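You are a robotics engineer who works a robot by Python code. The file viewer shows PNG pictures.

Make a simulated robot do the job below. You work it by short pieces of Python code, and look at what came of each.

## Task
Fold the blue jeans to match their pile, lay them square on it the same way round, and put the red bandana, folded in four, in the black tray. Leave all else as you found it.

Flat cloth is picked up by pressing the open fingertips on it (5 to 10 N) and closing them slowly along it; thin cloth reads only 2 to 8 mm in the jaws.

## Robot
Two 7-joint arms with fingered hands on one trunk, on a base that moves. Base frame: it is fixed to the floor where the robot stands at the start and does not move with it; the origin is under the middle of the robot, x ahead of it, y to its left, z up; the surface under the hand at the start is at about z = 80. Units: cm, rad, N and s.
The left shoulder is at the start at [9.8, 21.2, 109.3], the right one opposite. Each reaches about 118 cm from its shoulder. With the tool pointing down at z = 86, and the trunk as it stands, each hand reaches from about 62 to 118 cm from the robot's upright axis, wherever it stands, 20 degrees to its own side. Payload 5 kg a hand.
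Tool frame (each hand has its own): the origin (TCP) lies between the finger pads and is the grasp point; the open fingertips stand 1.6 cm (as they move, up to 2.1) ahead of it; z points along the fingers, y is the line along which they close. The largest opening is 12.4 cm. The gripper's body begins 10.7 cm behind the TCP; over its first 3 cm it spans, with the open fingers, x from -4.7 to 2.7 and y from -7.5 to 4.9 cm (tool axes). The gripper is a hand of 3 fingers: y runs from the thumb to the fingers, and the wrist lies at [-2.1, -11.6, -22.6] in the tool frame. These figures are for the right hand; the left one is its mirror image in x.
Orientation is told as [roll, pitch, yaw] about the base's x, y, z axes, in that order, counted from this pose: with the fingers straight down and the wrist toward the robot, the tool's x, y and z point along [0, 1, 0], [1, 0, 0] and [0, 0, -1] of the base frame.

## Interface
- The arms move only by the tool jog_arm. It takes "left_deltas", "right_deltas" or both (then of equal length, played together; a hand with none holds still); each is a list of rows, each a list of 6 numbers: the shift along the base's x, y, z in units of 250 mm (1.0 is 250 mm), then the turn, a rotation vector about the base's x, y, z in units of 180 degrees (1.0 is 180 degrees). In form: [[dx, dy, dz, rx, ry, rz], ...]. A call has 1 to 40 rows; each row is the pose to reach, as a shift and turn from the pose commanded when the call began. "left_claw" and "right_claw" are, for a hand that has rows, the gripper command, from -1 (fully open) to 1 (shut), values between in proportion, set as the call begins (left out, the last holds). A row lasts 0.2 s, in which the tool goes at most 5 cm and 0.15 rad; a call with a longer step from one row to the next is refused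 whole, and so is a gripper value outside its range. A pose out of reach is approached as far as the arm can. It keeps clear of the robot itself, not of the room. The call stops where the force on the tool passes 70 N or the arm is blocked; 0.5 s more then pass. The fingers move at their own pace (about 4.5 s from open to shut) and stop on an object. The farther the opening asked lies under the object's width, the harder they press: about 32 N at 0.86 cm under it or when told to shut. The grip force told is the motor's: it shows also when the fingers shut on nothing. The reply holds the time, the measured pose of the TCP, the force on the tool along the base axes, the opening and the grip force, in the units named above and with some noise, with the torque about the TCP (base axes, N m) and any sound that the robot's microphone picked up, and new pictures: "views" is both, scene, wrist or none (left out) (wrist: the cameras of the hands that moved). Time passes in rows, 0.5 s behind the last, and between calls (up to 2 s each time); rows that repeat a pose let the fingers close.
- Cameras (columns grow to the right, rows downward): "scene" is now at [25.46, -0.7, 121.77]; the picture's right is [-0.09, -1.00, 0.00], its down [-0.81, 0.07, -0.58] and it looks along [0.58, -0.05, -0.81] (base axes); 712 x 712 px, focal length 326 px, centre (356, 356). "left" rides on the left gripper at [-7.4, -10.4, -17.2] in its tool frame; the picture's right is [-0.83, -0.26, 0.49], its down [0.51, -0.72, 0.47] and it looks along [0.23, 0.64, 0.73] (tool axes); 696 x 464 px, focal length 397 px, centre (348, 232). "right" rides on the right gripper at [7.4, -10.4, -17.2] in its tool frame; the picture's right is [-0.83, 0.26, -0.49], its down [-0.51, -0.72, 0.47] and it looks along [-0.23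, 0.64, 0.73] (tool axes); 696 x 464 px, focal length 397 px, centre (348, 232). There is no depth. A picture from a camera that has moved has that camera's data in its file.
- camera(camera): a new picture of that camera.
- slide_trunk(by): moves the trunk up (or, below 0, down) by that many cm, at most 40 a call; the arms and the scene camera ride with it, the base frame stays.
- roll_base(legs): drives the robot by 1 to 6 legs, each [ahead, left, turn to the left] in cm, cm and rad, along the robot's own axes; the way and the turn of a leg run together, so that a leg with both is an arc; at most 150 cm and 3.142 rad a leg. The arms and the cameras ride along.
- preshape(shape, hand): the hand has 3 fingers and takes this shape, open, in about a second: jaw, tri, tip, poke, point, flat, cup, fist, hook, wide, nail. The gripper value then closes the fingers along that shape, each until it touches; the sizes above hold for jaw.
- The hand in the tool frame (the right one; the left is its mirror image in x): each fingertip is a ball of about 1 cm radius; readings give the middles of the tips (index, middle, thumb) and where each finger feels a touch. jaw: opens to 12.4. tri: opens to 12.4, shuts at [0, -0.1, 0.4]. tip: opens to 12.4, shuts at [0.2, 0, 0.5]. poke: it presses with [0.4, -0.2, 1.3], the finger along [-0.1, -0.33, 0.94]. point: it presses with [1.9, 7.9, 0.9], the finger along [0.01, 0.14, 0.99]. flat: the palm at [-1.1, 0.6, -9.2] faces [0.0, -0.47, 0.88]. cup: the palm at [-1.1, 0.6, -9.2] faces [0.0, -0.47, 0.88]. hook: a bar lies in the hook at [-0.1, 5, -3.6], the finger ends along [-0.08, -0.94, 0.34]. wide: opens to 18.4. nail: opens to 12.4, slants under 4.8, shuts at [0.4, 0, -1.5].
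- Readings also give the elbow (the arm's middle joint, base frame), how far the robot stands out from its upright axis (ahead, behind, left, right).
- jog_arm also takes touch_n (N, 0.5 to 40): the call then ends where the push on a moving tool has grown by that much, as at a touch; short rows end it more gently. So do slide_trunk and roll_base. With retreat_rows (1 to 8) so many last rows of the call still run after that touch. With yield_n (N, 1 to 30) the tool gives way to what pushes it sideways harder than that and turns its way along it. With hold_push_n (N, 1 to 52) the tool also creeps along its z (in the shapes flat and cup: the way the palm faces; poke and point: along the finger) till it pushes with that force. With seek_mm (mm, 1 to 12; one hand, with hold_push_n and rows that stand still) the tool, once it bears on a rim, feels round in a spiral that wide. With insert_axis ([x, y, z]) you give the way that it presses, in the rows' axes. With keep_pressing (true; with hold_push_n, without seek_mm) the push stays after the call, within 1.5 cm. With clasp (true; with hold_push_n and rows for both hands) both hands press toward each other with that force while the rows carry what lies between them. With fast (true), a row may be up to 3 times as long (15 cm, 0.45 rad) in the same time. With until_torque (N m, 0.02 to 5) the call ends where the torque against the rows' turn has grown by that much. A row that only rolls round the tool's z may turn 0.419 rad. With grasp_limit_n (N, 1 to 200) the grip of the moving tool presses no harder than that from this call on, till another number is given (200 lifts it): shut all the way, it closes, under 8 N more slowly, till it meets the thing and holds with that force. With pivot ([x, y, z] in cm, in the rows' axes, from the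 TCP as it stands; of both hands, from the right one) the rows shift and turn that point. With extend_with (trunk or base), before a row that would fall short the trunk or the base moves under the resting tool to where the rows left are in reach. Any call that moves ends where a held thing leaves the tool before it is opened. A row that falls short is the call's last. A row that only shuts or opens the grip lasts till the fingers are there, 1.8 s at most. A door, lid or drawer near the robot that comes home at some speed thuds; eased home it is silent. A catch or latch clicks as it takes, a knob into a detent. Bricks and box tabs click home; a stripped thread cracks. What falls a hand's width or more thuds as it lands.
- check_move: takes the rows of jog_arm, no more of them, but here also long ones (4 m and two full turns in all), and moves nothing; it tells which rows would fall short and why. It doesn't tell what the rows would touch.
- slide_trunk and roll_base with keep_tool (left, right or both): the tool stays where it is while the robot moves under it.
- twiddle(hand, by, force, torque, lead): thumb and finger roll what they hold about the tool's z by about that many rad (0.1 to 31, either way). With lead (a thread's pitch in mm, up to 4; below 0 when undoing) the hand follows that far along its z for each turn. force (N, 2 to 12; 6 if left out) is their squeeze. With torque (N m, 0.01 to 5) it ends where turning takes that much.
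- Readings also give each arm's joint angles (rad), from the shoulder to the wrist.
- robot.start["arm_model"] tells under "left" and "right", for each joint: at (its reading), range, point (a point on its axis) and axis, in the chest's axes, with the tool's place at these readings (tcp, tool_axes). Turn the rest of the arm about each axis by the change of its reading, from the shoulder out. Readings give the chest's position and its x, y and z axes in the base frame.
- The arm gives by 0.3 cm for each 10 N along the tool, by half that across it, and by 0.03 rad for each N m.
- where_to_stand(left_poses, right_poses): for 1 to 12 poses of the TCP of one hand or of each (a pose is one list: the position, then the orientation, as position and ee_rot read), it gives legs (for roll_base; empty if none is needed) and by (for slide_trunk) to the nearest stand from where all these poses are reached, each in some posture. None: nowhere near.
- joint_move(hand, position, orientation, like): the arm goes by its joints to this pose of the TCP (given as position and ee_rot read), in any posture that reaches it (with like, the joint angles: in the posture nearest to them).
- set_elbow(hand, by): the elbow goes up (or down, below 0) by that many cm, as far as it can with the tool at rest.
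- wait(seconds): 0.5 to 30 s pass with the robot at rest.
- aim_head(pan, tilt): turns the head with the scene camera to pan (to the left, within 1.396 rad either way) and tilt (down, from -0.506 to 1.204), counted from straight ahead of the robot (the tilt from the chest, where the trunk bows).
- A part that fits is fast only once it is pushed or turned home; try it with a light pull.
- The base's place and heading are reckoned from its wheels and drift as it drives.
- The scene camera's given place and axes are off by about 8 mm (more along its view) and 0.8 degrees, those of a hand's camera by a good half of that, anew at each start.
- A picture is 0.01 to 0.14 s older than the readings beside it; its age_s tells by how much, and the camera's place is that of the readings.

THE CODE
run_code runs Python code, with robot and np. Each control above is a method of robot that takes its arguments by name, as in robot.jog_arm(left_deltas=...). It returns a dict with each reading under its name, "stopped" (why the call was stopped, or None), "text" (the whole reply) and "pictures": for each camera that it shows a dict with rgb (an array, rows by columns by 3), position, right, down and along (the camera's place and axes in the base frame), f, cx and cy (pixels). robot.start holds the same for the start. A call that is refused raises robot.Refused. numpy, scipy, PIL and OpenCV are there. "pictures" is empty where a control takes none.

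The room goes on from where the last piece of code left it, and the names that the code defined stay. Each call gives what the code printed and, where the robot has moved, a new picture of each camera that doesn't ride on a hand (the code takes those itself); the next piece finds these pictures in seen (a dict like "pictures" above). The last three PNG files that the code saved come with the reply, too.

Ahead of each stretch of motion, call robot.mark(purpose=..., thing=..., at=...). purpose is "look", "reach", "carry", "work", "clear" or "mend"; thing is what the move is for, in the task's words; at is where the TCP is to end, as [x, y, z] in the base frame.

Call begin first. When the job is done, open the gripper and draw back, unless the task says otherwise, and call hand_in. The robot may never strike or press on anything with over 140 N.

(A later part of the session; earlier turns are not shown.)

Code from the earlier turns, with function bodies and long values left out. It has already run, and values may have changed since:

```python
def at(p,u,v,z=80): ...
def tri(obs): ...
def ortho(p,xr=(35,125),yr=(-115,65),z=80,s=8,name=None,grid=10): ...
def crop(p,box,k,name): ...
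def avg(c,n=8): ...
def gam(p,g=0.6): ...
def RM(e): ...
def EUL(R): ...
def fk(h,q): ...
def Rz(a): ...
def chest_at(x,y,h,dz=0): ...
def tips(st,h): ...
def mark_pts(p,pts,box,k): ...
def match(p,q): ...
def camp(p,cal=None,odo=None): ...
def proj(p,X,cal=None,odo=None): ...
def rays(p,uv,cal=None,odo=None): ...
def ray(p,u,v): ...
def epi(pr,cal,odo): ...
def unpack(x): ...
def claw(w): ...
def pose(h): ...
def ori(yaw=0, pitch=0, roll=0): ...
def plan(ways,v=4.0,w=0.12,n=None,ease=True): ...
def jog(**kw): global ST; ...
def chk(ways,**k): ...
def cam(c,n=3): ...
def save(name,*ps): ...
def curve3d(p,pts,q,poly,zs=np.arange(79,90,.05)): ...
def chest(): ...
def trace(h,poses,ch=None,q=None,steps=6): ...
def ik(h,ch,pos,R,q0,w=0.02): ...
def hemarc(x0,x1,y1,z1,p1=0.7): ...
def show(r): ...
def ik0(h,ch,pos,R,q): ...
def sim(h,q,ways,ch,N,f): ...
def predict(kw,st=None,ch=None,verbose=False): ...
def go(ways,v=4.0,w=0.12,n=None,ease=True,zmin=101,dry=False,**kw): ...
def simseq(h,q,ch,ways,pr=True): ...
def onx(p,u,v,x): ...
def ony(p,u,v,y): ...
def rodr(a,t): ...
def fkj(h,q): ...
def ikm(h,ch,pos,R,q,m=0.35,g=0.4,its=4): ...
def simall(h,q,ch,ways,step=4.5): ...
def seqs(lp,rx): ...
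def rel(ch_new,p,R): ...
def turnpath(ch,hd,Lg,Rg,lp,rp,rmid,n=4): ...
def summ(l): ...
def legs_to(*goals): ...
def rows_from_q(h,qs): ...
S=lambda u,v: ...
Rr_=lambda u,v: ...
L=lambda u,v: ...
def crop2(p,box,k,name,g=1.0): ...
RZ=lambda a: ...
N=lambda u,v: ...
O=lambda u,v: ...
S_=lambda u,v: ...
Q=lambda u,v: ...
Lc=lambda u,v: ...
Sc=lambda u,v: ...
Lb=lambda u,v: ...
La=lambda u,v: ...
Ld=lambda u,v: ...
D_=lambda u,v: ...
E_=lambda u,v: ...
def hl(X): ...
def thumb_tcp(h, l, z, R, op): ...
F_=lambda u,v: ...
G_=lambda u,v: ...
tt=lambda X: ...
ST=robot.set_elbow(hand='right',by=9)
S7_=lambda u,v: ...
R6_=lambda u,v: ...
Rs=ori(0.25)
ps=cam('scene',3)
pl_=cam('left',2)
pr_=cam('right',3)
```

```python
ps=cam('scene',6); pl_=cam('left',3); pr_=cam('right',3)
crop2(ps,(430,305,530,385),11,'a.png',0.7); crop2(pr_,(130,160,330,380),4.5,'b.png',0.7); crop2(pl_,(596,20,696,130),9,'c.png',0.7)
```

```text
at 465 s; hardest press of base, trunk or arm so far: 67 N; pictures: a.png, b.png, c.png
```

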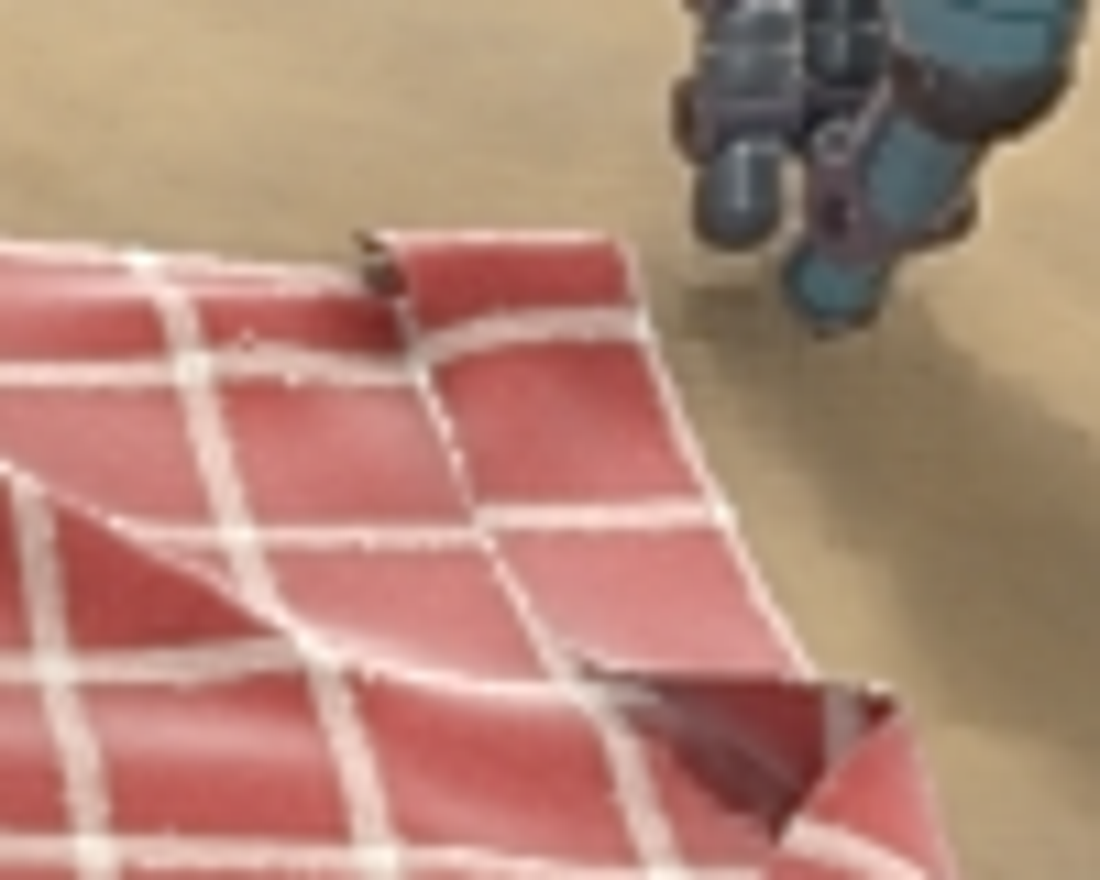

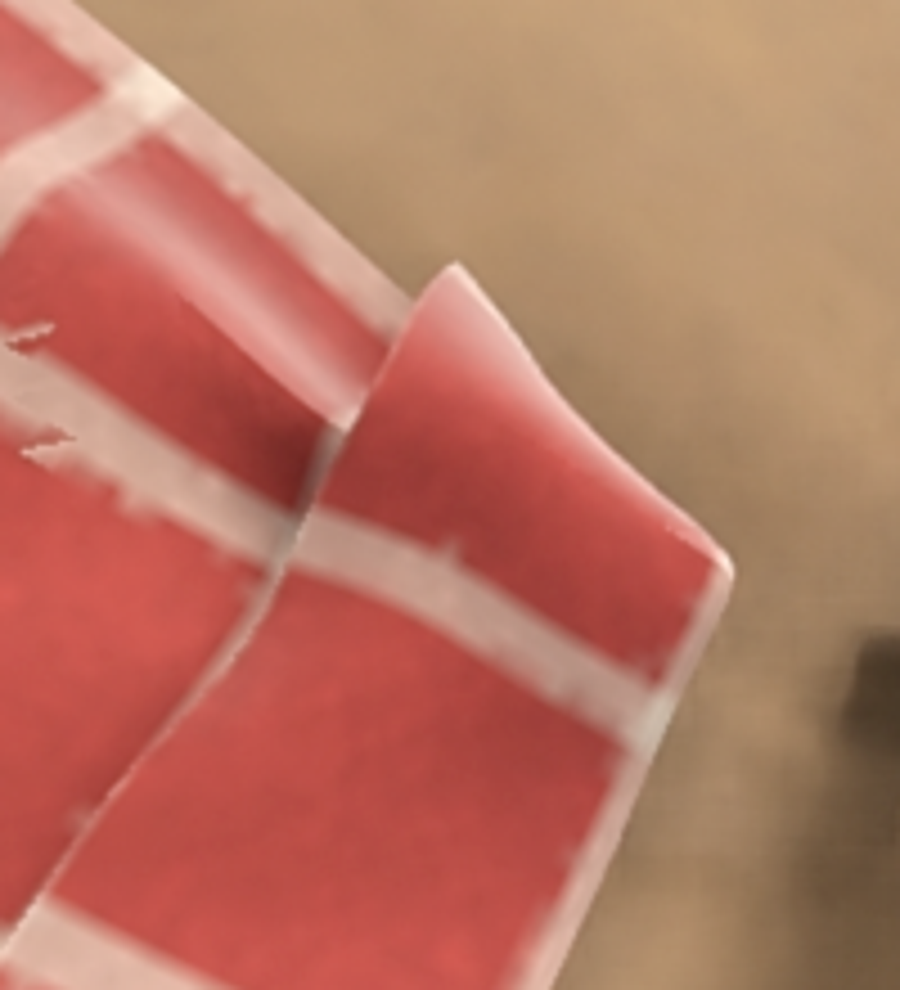

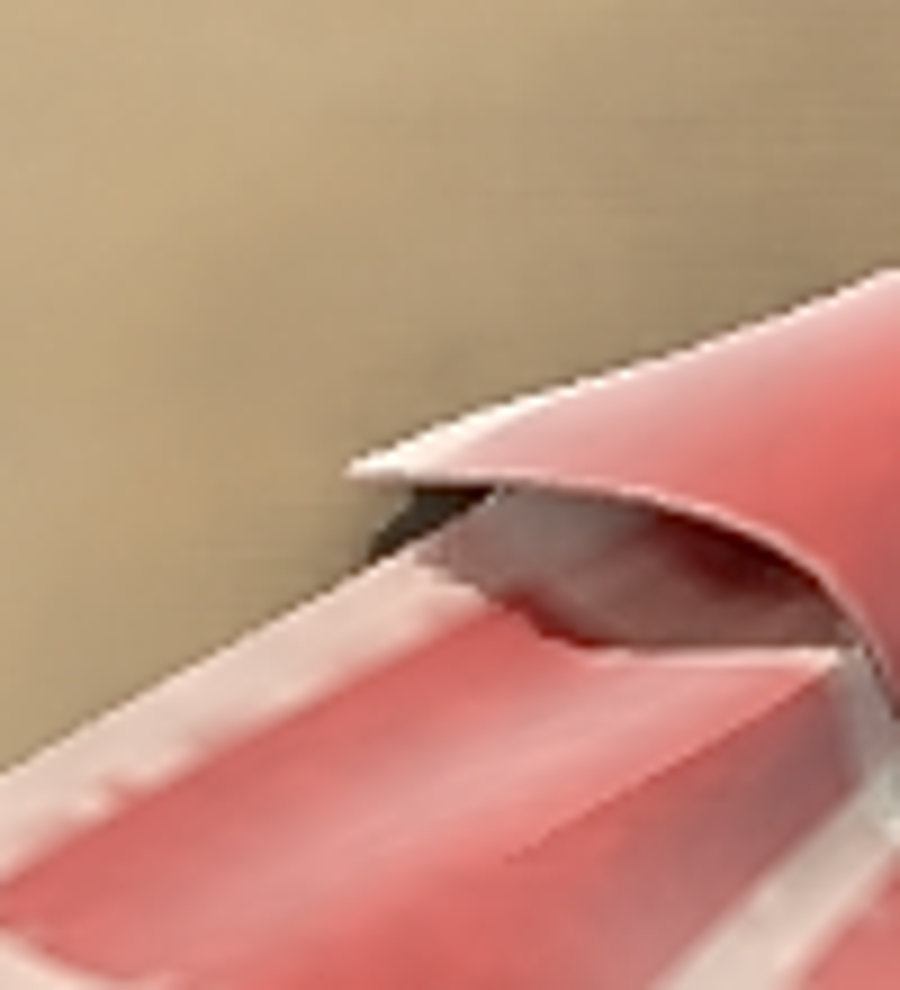

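```python
import inspect
ps=cam('scene',4); pl_=cam('left',4); pr_=cam('right',4)
save('a.png',ps); save('b.png',pl_); save('c.png',pr_)
print(ST['text'])
```

```text
clock: 465.2
left_position: [87.98, -11.0, 84.48]
left_ee_rot: [-0.206, 0.403, -0.154]
left_wrist_force: [-0.8, -0.2, -1.0]
left_torque: [-0.05, -0.16, 0.03]
left_opening: 0.0
left_gripper_force: 18.1
left_shape: jaw
left_fingertips: [[-0.36, 0.54, 0.48], [1.42, 0.04, 0.37], [0.29, -0.91, 0.28]]
left_joint angles: [2.218, 0.55, -1.614, 1.299, 1.6, -1.243, 0.677]
left_elbow: [51.5, 22.59, 110.0]
right_position: [91.01, -43.44, 82.25]
right_ee_rot: [0.005, 0.002, 0.25]
right_wrist_force: [0.3, -0.2, -0.2]
right_torque: [0.05, 0.03, 0.05]
right_opening: 0.46
right_gripper_force: 0.1
right_shape: jaw
right_fingertips: [[0.78, 1.34, 0.49], [-1.46, 1.14, 0.51], [0.12, -1.38, 0.4]]
right_joint angles: [2.368, 0.819, -1.918, 1.557, 1.306, -0.799, 0.672]
right_elbow: [45.71, -74.39, 114.02]
right joints allow a turn about the tool's z of: [2.967, -2.269]
trunk travel left (down, up): [-28.2, 28.2]
robot x, y, heading: [-0.23, -21.53, 0.025]
stands out: [98.0, 30.0, 52.0, 63.0]
chest position: [8.1, -21.41, 110.38]
chest axes: [[0.8101, 0.0165, -0.586], [-0.0204, 0.9998, 0.0], [0.5859, 0.012, 0.8103]]
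head pan, tilt: [0.15, 0.702]
hardest press of base, trunk or arm so far: 67 N
stops so far: 2
at 465 s; hardest press of base, trunk or arm so far: 67 N; pictures: a.png, b.png, c.png
```

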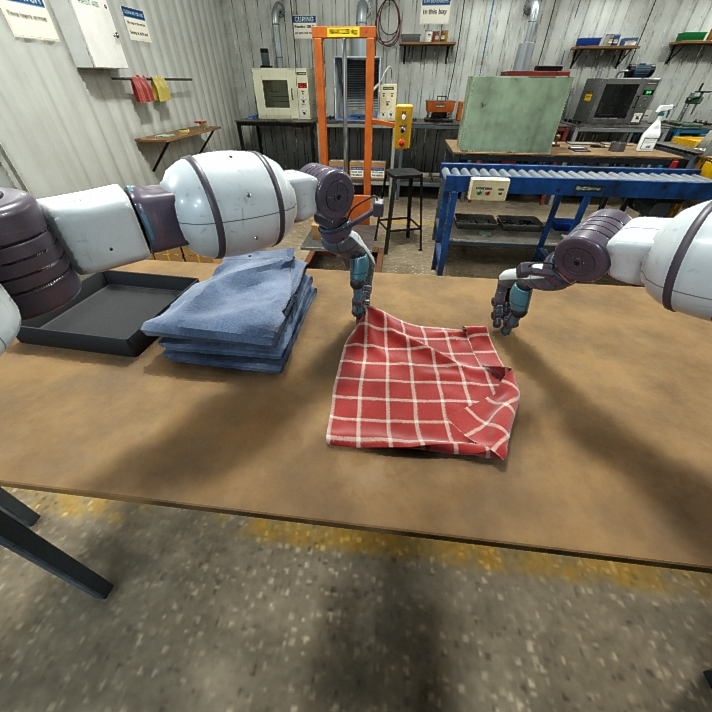

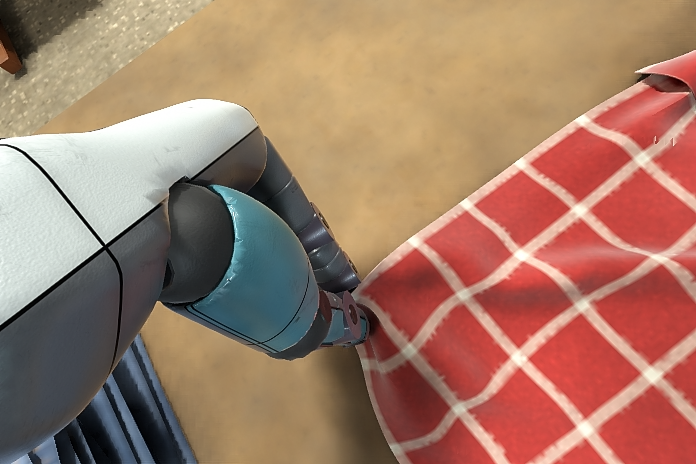

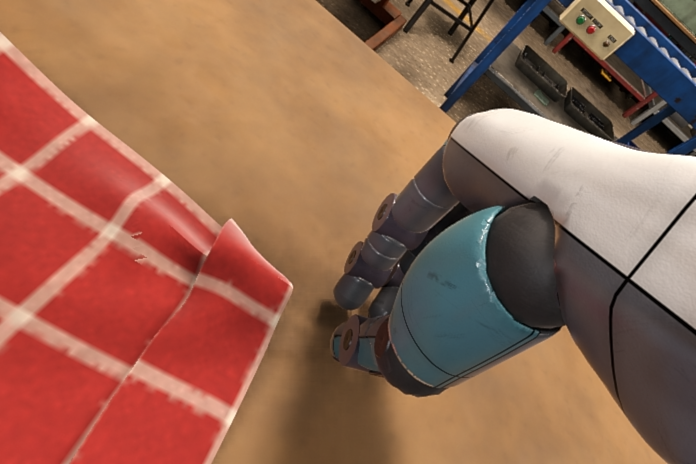

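```python
crop2(ps,(310,280,550,480),4,'a.png')
ortho(ps,xr=(45,105),yr=(-55,5),z=80.5,s=14,name='b.png',grid=5)
crop2(pr_,(60,120,400,460),3,'c.png')
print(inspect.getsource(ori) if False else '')
```

```text
at 465 s; hardest press of base, trunk or arm so far: 67 N; pictures: a.png, b.png, c.png
```

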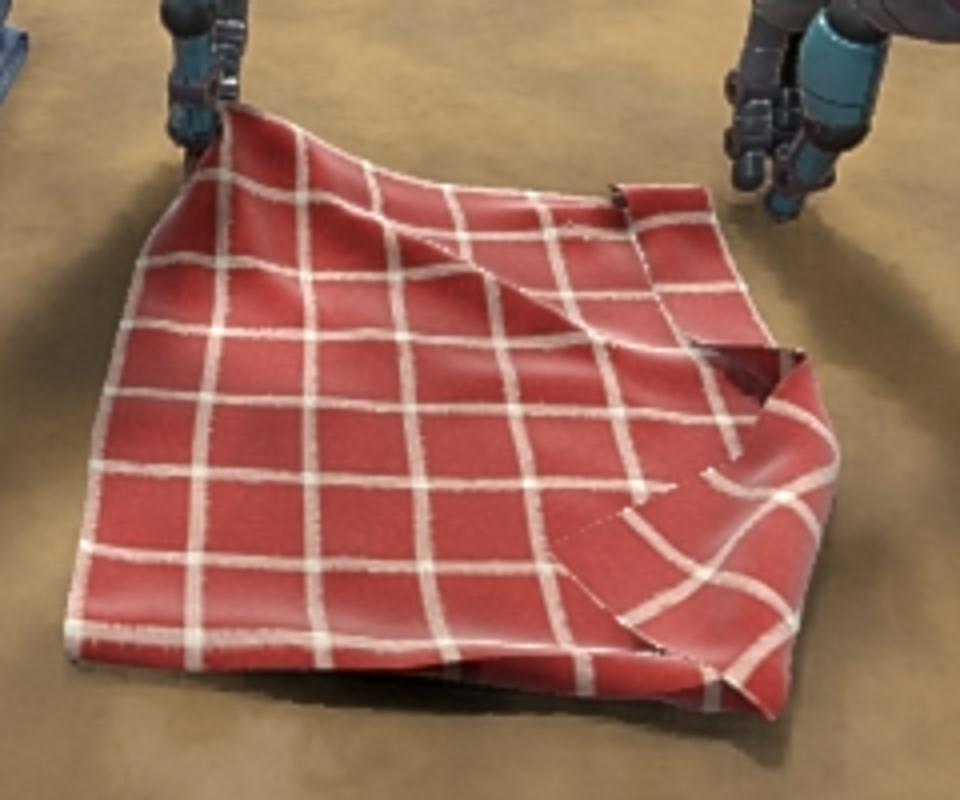

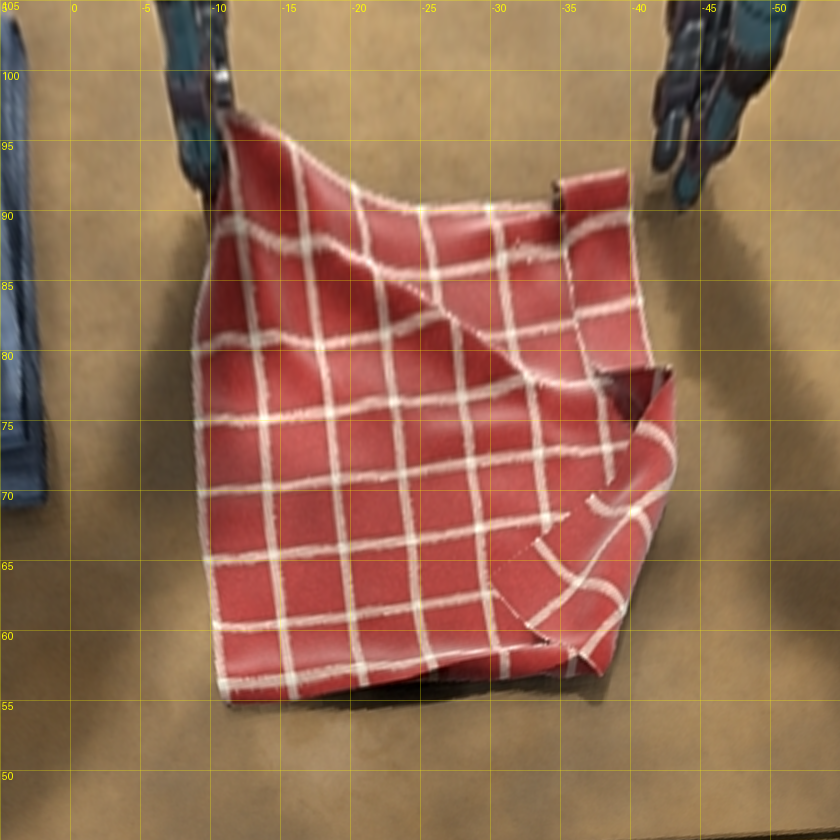

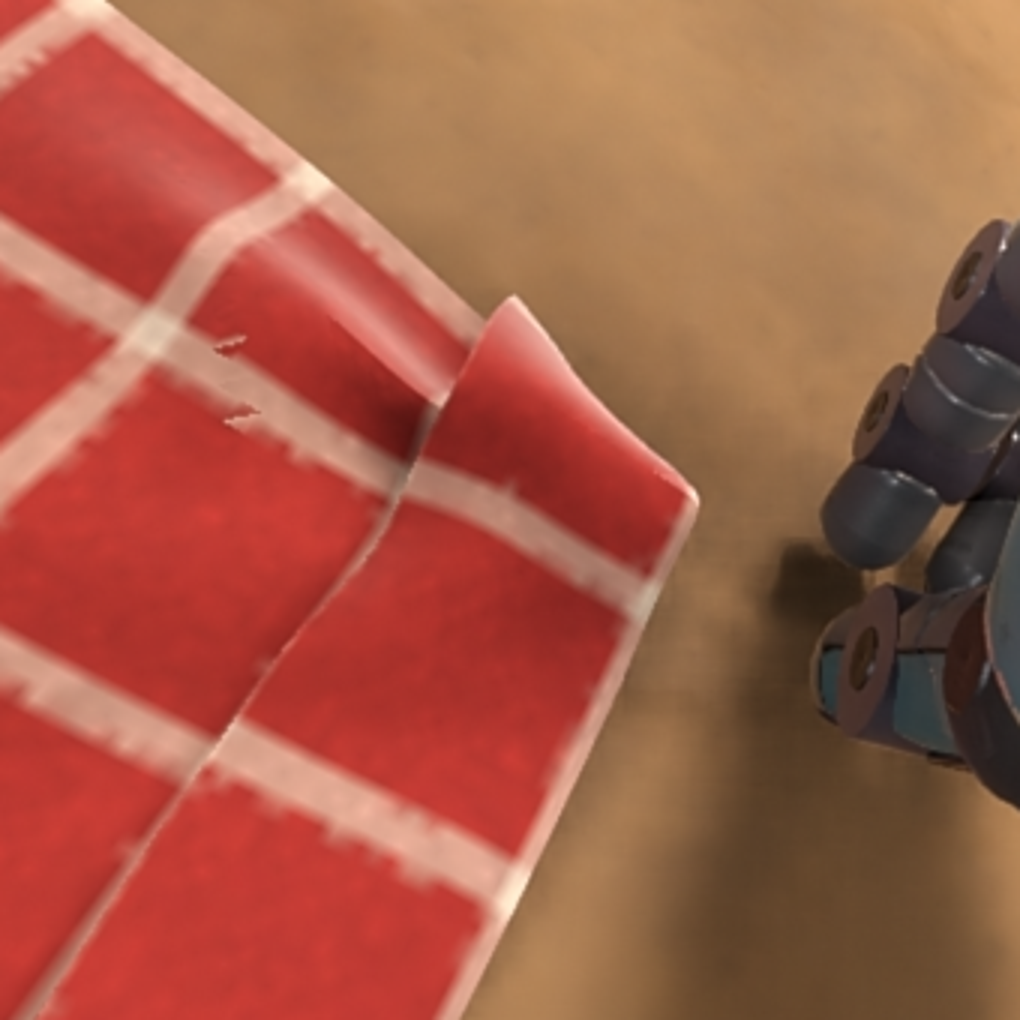

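```python
robot.mark(purpose="mend", thing="red bandana", at=[88.8,-50,81.5])
R0=ori(0.1)
go(dict(right=[((90.6,-42.8,84.8),ori(0.22)),((89.1,-37.6,85.0),R0),((88.8,-36.4,83.2),R0)]),v=2.5)
p,_=pose('right')
jog(right_deltas=[[0,0,-0.5*(i+1)/25,0,0,0] for i in range(6)],touch_n=2.5)
print(pose('right')[0],ST['right_wrist_force'],ST['left_wrist_force'],ST['stopped'])
pr_=cam('right',3); save('c.png',pr_)
```

```text
pred {'right': {'elmin': 114.5, 'elend': 115.5, 'wrist': 105.7, 'err': 0.0, 'margin': 0.55, 'q': [2.4, 0.73, -1.93, 1.66, 1.14, -0.94, 1.05]}}
t 466.8 stopped: None
  left [88.04, -11.03, 84.46] [-0.206, 0.403, -0.154] F [-0.4, -0.4, -0.8] open 0.0 grip 17.4 elbow [51.52, 22.49, 109.99] q [2.217, 0.55, -1.614, 1.297, 1.6, -1.243, 0.675]
  right [88.86, -36.43, 83.2] [0.002, -0.005, 0.097] F [0.4, -0.4, -0.3] open 0.46 grip 0.1 elbow [48.0, -71.29, 115.59] q [2.398, 0.733, -1.934, 1.66, 1.129, -0.934, 1.061]
t 468.4 stopped: stopped in row 6 (right hand): the force on the tool changed by as much as was asked; the commanded pose now lies on the row's line, as far along as the tool got
  left [87.99, -11.0, 84.5] [-0.206, 0.403, -0.154] F [-1.0, -0.7, -0.5] open 0.0 grip 17.8 elbow [51.5, 22.61, 110.0] q [2.217, 0.548, -1.614, 1.295, 1.6, -1.243, 0.675]
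  right [88.79, -36.43, 81.44] [0.002, -0.005, 0.097] F [0.4, 0.2, 1.0] open 0.43 grip 0.0 elbow [48.21, -71.21, 115.0] q [2.381, 0.73, -1.95, 1.658, 1.105, -0.913, 1.08]
  > stopped in row 6 (right hand): the force on the tool changed by as much as was asked; the commanded pose now lies on the row's line, as far along as the tool got
[ 88.79 -36.43  81.44] [0.4, 0.2, 1.0] [-1.0, -0.7, -0.5] stopped in row 6 (right hand): the force on the tool changed by as much as was asked; the commanded pose now lies on the row's line, as far along as the tool got
at 468 s; hardest press of base, trunk or arm so far: 67 N; pictures: scene, c.png
```

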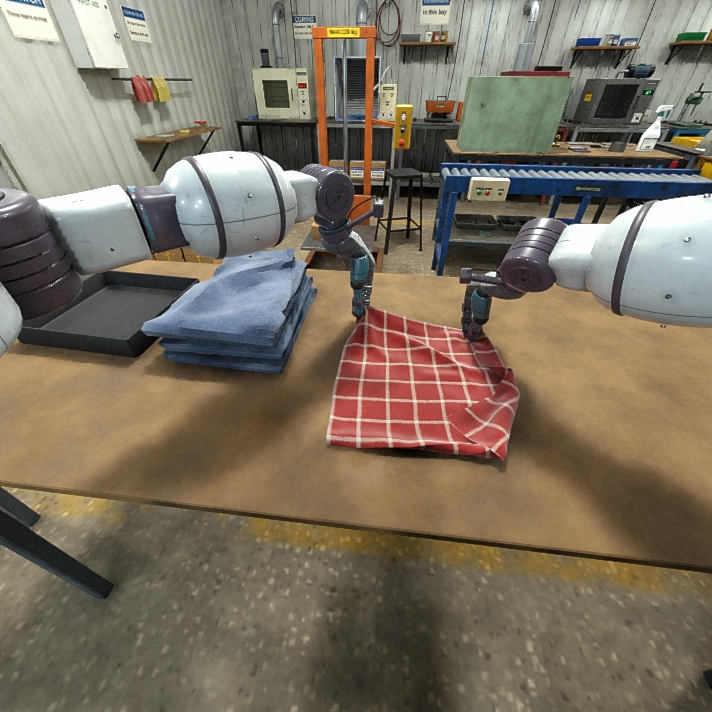

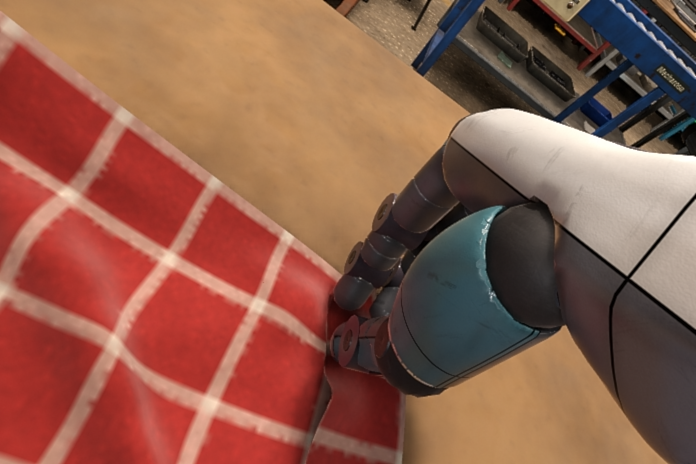

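```python
n=8
jog(right_deltas=[[0,-0.8*(i+1)/25,0,0,0,0] for i in range(n)],hold_push_n=3)
pr_=cam('right',3); pl_=cam('left',3); ps=cam('scene',3)
save('c.png',pr_); save('b.png',pl_); crop2(ps,(310,280,550,480),4,'a.png')
```

```text
t 470.5 stopped: None
  left [88.0, -11.02, 84.49] [-0.206, 0.401, -0.153] F [-0.8, -1.7, -0.7] open 0.0 grip 17.5 elbow [51.5, 22.49, 110.1] q [2.217, 0.548, -1.616, 1.295, 1.6, -1.243, 0.675]
  right [88.8, -42.76, 81.32] [0.002, -0.005, 0.1] F [0.4, 1.3, 1.5] open 0.29 grip 2.3 elbow [45.31, -74.9, 113.99] q [2.368, 0.829, -1.934, 1.656, 1.131, -0.88, 0.969]
at 471 s; hardest press of base, trunk or arm so far: 67 N; pictures: scene, c.png, b.png, a.png
```

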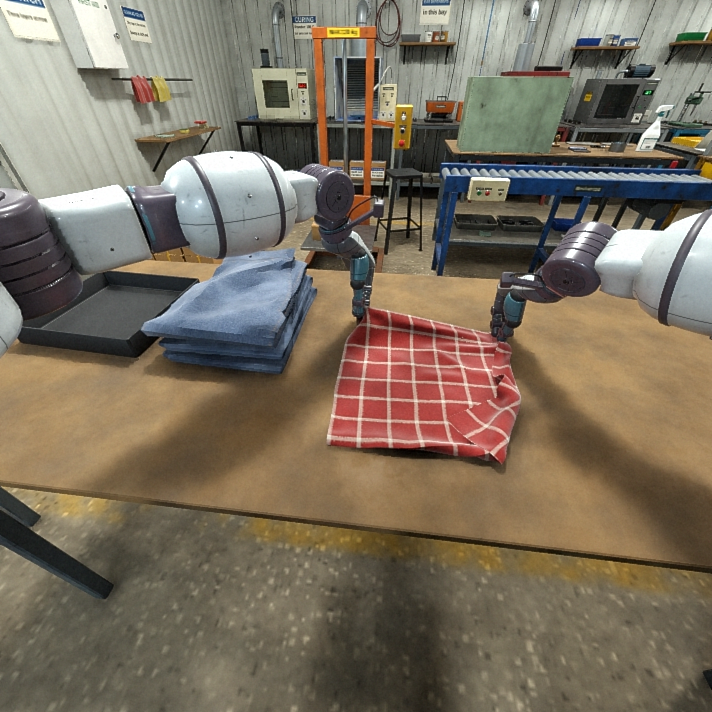

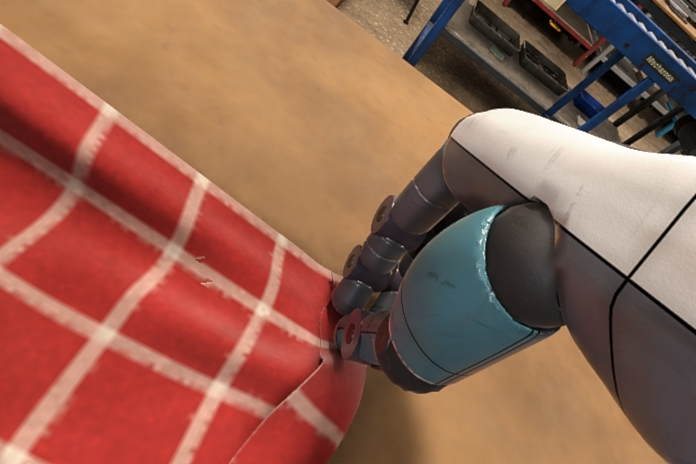

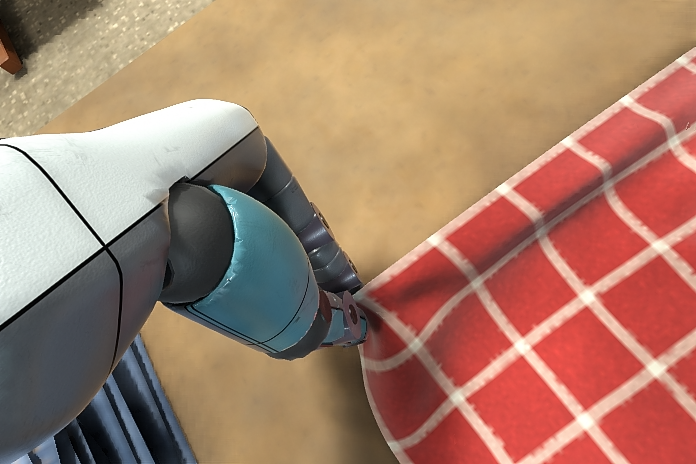

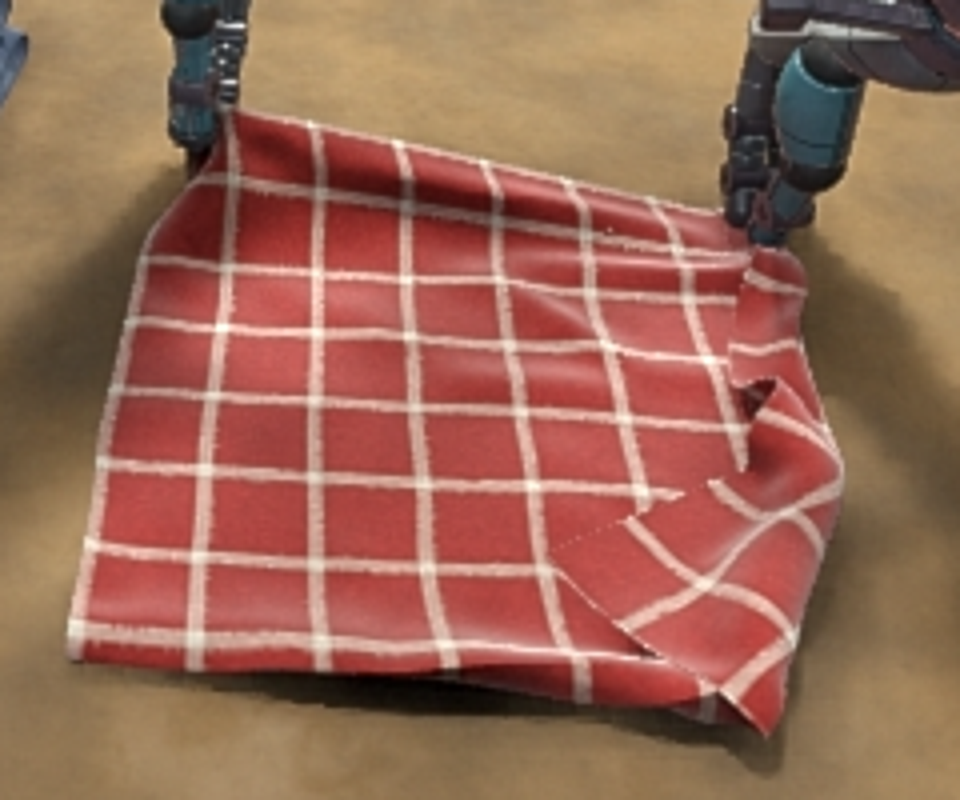

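```python
n=7
jog(right_deltas=[[0,-0.7*(i+1)/25,0,0,0,0] for i in range(n)],hold_push_n=3)
pr_=cam('right',3); pl_=cam('left',3); ps=cam('scene',3)
save('c.png',pr_); save('b.png',pl_); crop2(ps,(330,280,570,480),4,'a.png')
```

```text
t 472.8 stopped: None
  left [88.0, -10.97, 84.5] [-0.206, 0.401, -0.153] F [-0.8, -0.5, -0.7] open 0.0 grip 17.9 elbow [51.49, 22.59, 110.12] q [2.217, 0.55, -1.614, 1.295, 1.6, -1.243, 0.675]
  right [88.76, -47.66, 81.31] [0.003, -0.004, 0.098] F [0.2, 1.4, 3.7] open 0.55 grip 0.0 elbow [43.01, -77.2, 113.41] q [2.358, 0.899, -1.918, 1.641, 1.168, -0.859, 0.869]
  > right_touch: [-, -, [0.55, -1.89, 1.53]]
at 473 s; hardest press of base, trunk or arm so far: 67 N; pictures: scene, c.png, b.png, a.png
```

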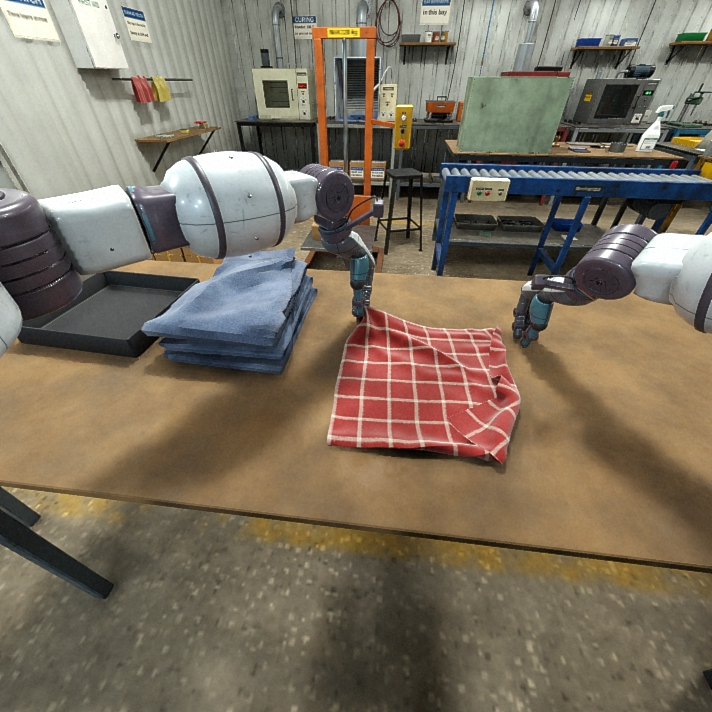

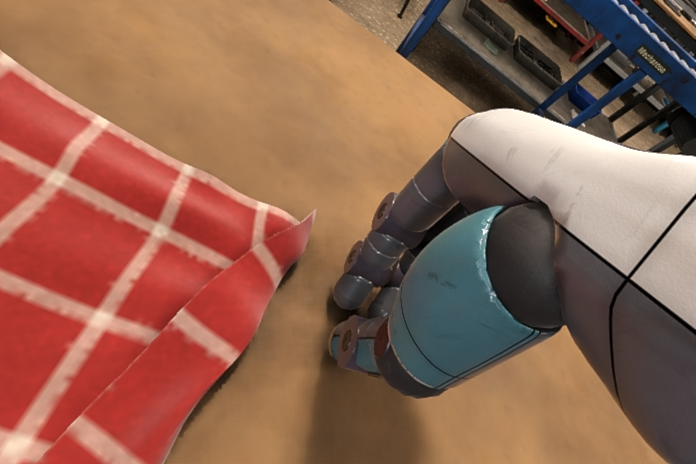

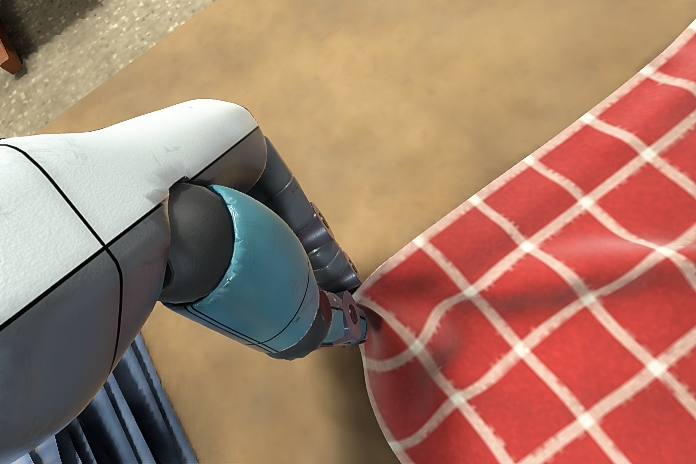

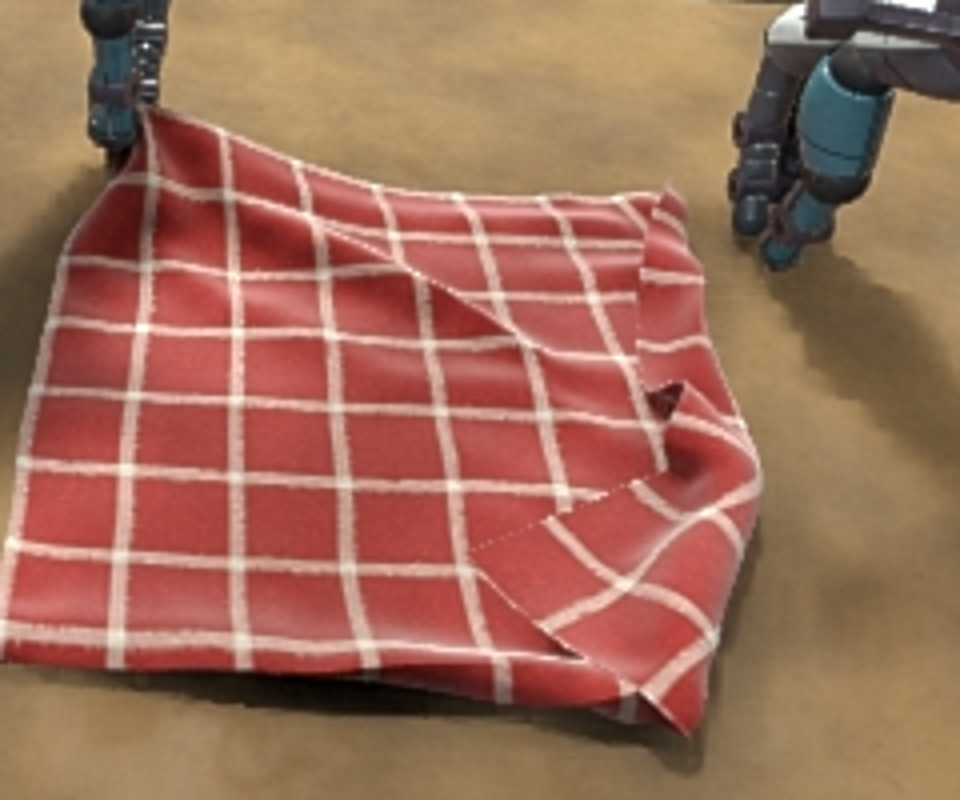

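```python
ps=cam('scene',6); pr_=cam('right',6)
crop2(pr_,(200,160,380,340),6,'c.png'); crop2(ps,(470,310,540,380),14,'a.png')
print(pr_['position'],ps['position'])
```

```text
[ 77.61 -41.35  98.53] [ 26.63 -19.61 123.92]
at 473 s; hardest press of base, trunk or arm so far: 67 N; pictures: c.png, a.png
```

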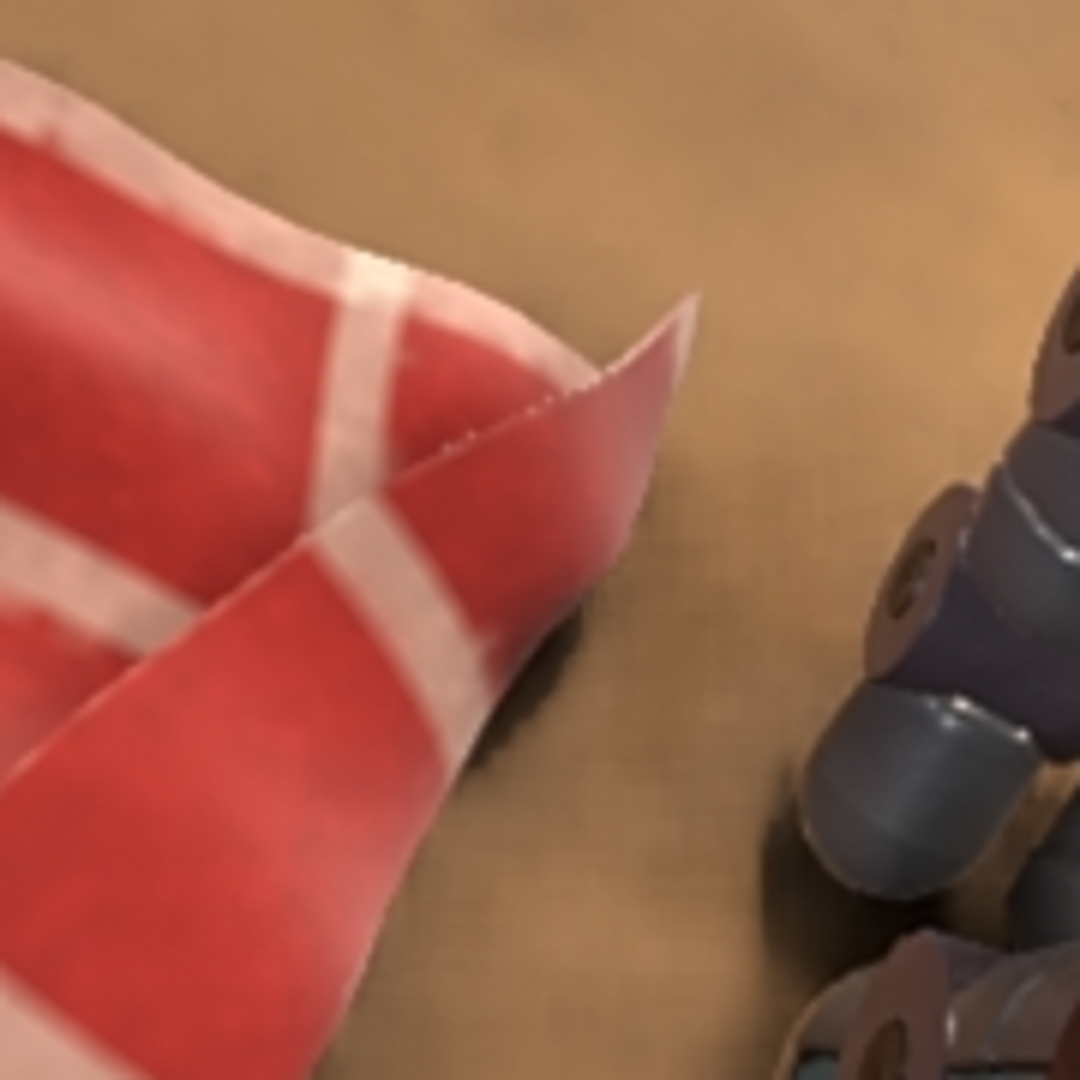

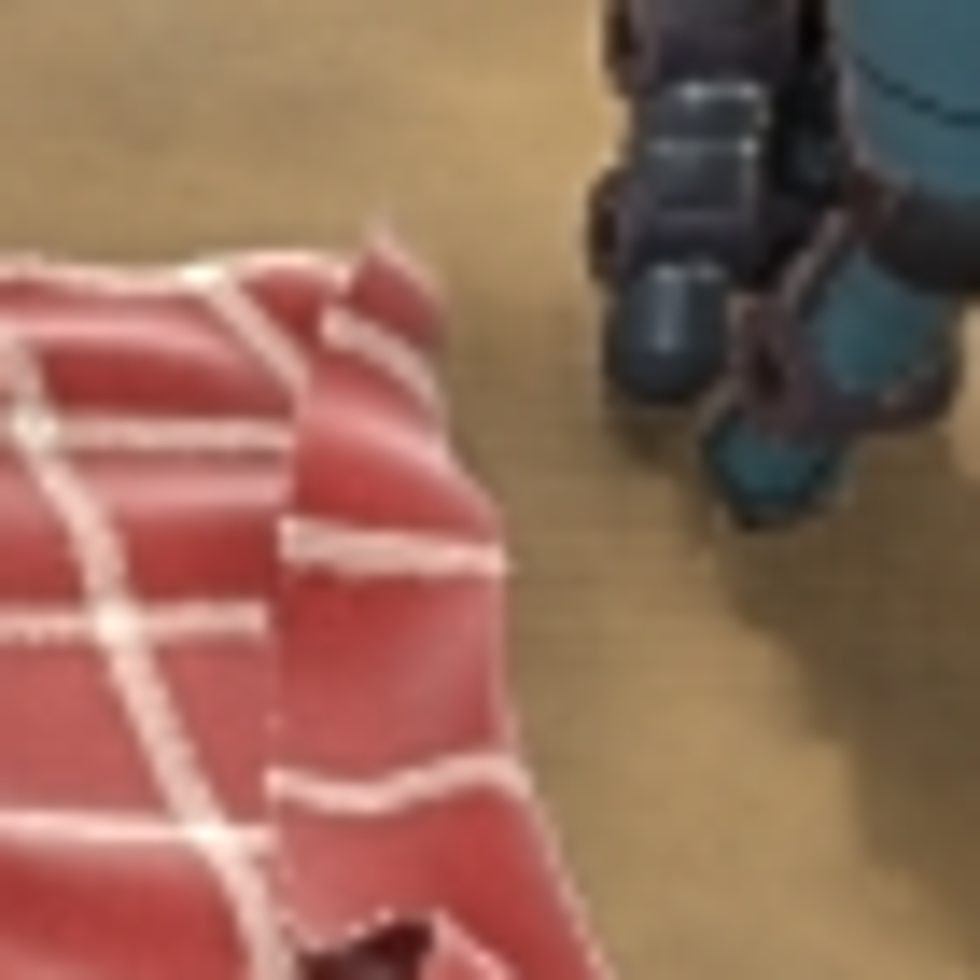

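```python
def R_(u,v): return (pr_,200+u/6,160+v/6)
def S_(u,v): return (ps,470+u/14,310+v/14)
for nm,r,s in [('tip',(700,292),(385,205)),('edge line1',(345,515),(325,322)),('far edge line7',(380,265),(205,272))]:
    print(nm,tri([R_(*r),S_(*s)]))
print('edge line2',tri([(pr_,178,315),S_(283,535)]))
print('edge line3',tri([(pr_,72,425),S_(272,780)]))
print('far edge line6',tri([(pr_,188,168),(ps,330+543/4,280+197/4)]))
for nm,uv in [('fold at line1',(470,740)),('fold far',(620,560)),('far edge l7',(380,255))]:
    print(nm,[np.round(at(*R_(*uv),z=z),1) for z in (80,80.8,81.6)])
print(tips(ST,'right'))
```

```text
tip (array([ 93.62, -42.62,  80.82]), [array([-0.1, -0.2]), array([0., 0.])])
edge line1 (array([ 88.76, -40.91,  81.54]), [array([-1.2, -3.2]), array([0.6, 0.5])])
far edge line7 (array([ 92.45, -39.87,  79.84]), [array([-0.4, -1.5]), array([0.3, 0.3])])
edge line2 (array([ 84.11, -39.85,  80.75]), [array([-1.6, -3.2]), array([0.7, 0.4])])
edge line3 (array([ 79.12, -39.22,  80.04]), [array([-2.1, -3.6]), array([0.7, 0.3])])
far edge line6 (array([ 91.51, -35.46,  79.95]), [array([-0.2, -2.2]), array([0.3, 0.4])])
fold at line1 [array([ 88.4, -43.1,  80. ]), array([ 88. , -43. ,  80.8]), array([ 87.5, -42.9,  81.6])]
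fold far [array([ 90.9, -43.4,  80. ]), array([ 90.4, -43.3,  80.8]), array([ 89.8, -43.2,  81.6])]
far edge l7 [array([ 92.3, -39.9,  80. ]), array([ 91.7, -39.9,  80.8]), array([ 91.1, -40. ,  81.6])]
[[ 89.91 -46.6   80.82]
 [ 90.09 -49.05  80.85]
 [ 87.36 -47.67  80.97]]
at 473 s; hardest press of base, trunk or arm so far: 67 N; pictures: none, as the robot has not moved
```

```python
ortho(ps,xr=(55,100),yr=(-55,-25),z=80.3,s=24,name='b.png',grid=5)
ortho(pr_,xr=(70,100),yr=(-55,-25),z=80.5,s=30,name='c.png',grid=5)
```

```text
at 473 s; hardest press of base, trunk or arm so far: 67 N; pictures: b.png, c.png
```

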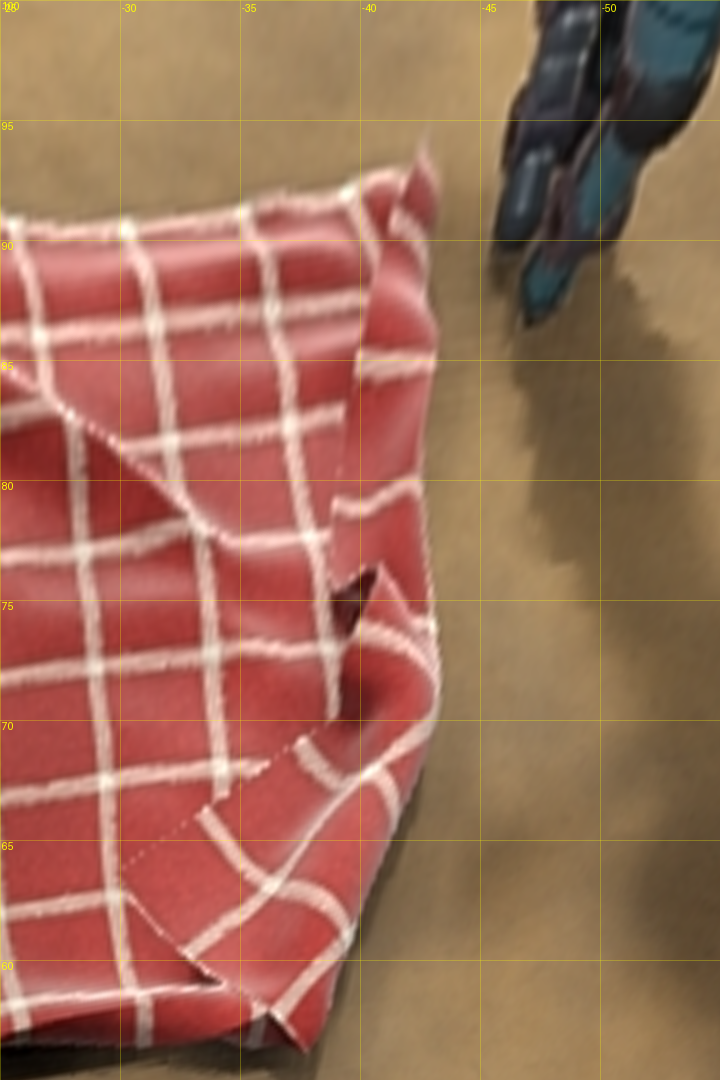

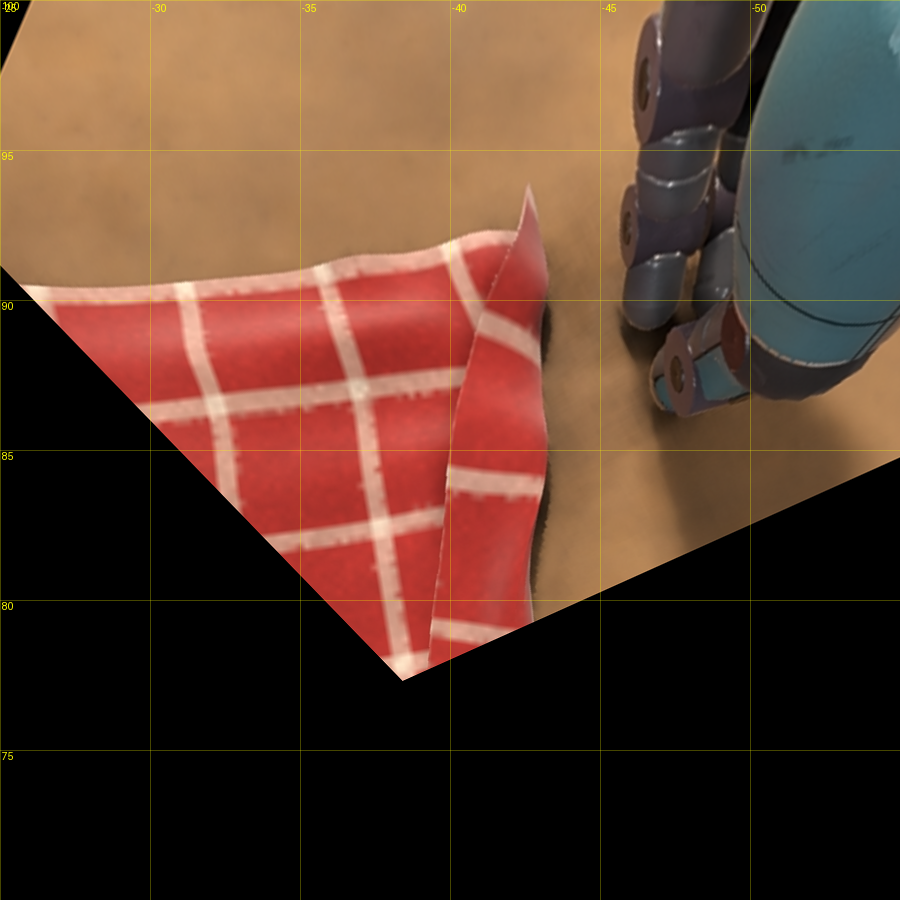

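```python
robot.mark(purpose="mend", thing="red bandana", at=[87.8,-47.5,81.4])
R0=ori(0.1)
go(dict(right=[((88.6,-47,84.6),R0),((87.9,-39,84.9),R0),((87.8,-37.7,83.6),R0),((87.8,-37.7,82.2),R0)]),v=2.5)
jog(right_deltas=[[0,0,-0.35*(i+1)/25,0,0,0] for i in range(4)],touch_n=2.0)
pr_=cam('right',3); save('b.png',pr_)
n=7
jog(right_deltas=[[0,-0.8*(i+1)/25,0,0,0,0] for i in range(n)],hold_push_n=2)
pr_=cam('right',3); ps=cam('scene',3)
save('c.png',pr_); crop2(ps,(330,280,570,480),4,'a.png')
```

```text
pred {'right': {'elmin': 113.7, 'elend': 114.4, 'wrist': 104.7, 'err': 0.0, 'margin': 0.57, 'q': [2.37, 0.77, -1.91, 1.69, 1.1, -0.94, 1.05]}}
t 475.1 stopped: None
  left [88.05, -10.99, 84.5] [-0.206, 0.401, -0.153] F [-0.5, -0.2, -0.9] open 0.0 grip 17.5 elbow [51.51, 22.6, 109.9] q [2.222, 0.55, -1.613, 1.299, 1.6, -1.246, 0.677]
  right [87.85, -37.82, 82.03] [-0.007, 0.005, 0.106] F [0.4, -0.1, -0.1] open 0.46 grip 0.2 elbow [47.2, -72.59, 114.41] q [2.377, 0.768, -1.916, 1.684, 1.115, -0.944, 1.038]
t 476.4 stopped: stopped in row 4 (right hand): the force on the tool changed by as much as was asked; the commanded pose now lies on the row's line, as far along as the tool got
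  left [88.03, -11.0, 84.47] [-0.206, 0.403, -0.154] F [-1.0, -0.2, -0.5] open 0.0 grip 18.0 elbow [51.51, 22.6, 109.9] q [2.222, 0.55, -1.613, 1.299, 1.602, -1.246, 0.677]
  right [87.83, -37.8, 81.36] [-0.007, 0.005, 0.106] F [0.3, -0.1, -0.3] open 0.46 grip 0.1 elbow [47.29, -72.6, 114.01] q [2.365, 0.768, -1.913, 1.684, 1.105, -0.941, 1.042]
  > stopped in row 4 (right hand): the force on the tool changed by as much as was asked; the commanded pose now lies on the row's line, as far along as the tool got
t 478.3 stopped: None
  left [88.01, -11.02, 84.48] [-0.206, 0.401, -0.154] F [-0.8, -1.1, -1.0] open 0.0 grip 18.5 elbow [51.51, 22.6, 109.9] q [2.222, 0.55, -1.614, 1.299, 1.6, -1.246, 0.677]
  right [87.82, -43.39, 81.31] [-0.005, 0.005, 0.106] F [-0.1, 1.2, 1.7] open 0.49 grip 0.0 elbow [44.6, -75.68, 113.21] q [2.353, 0.855, -1.897, 1.681, 1.129, -0.913, 0.942]
  > right_touch: [-, -, [0.45, -1.8, 1.66]]
at 479 s; hardest press of base, trunk or arm so far: 67 N; pictures: scene, b.png, c.png, a.png
```

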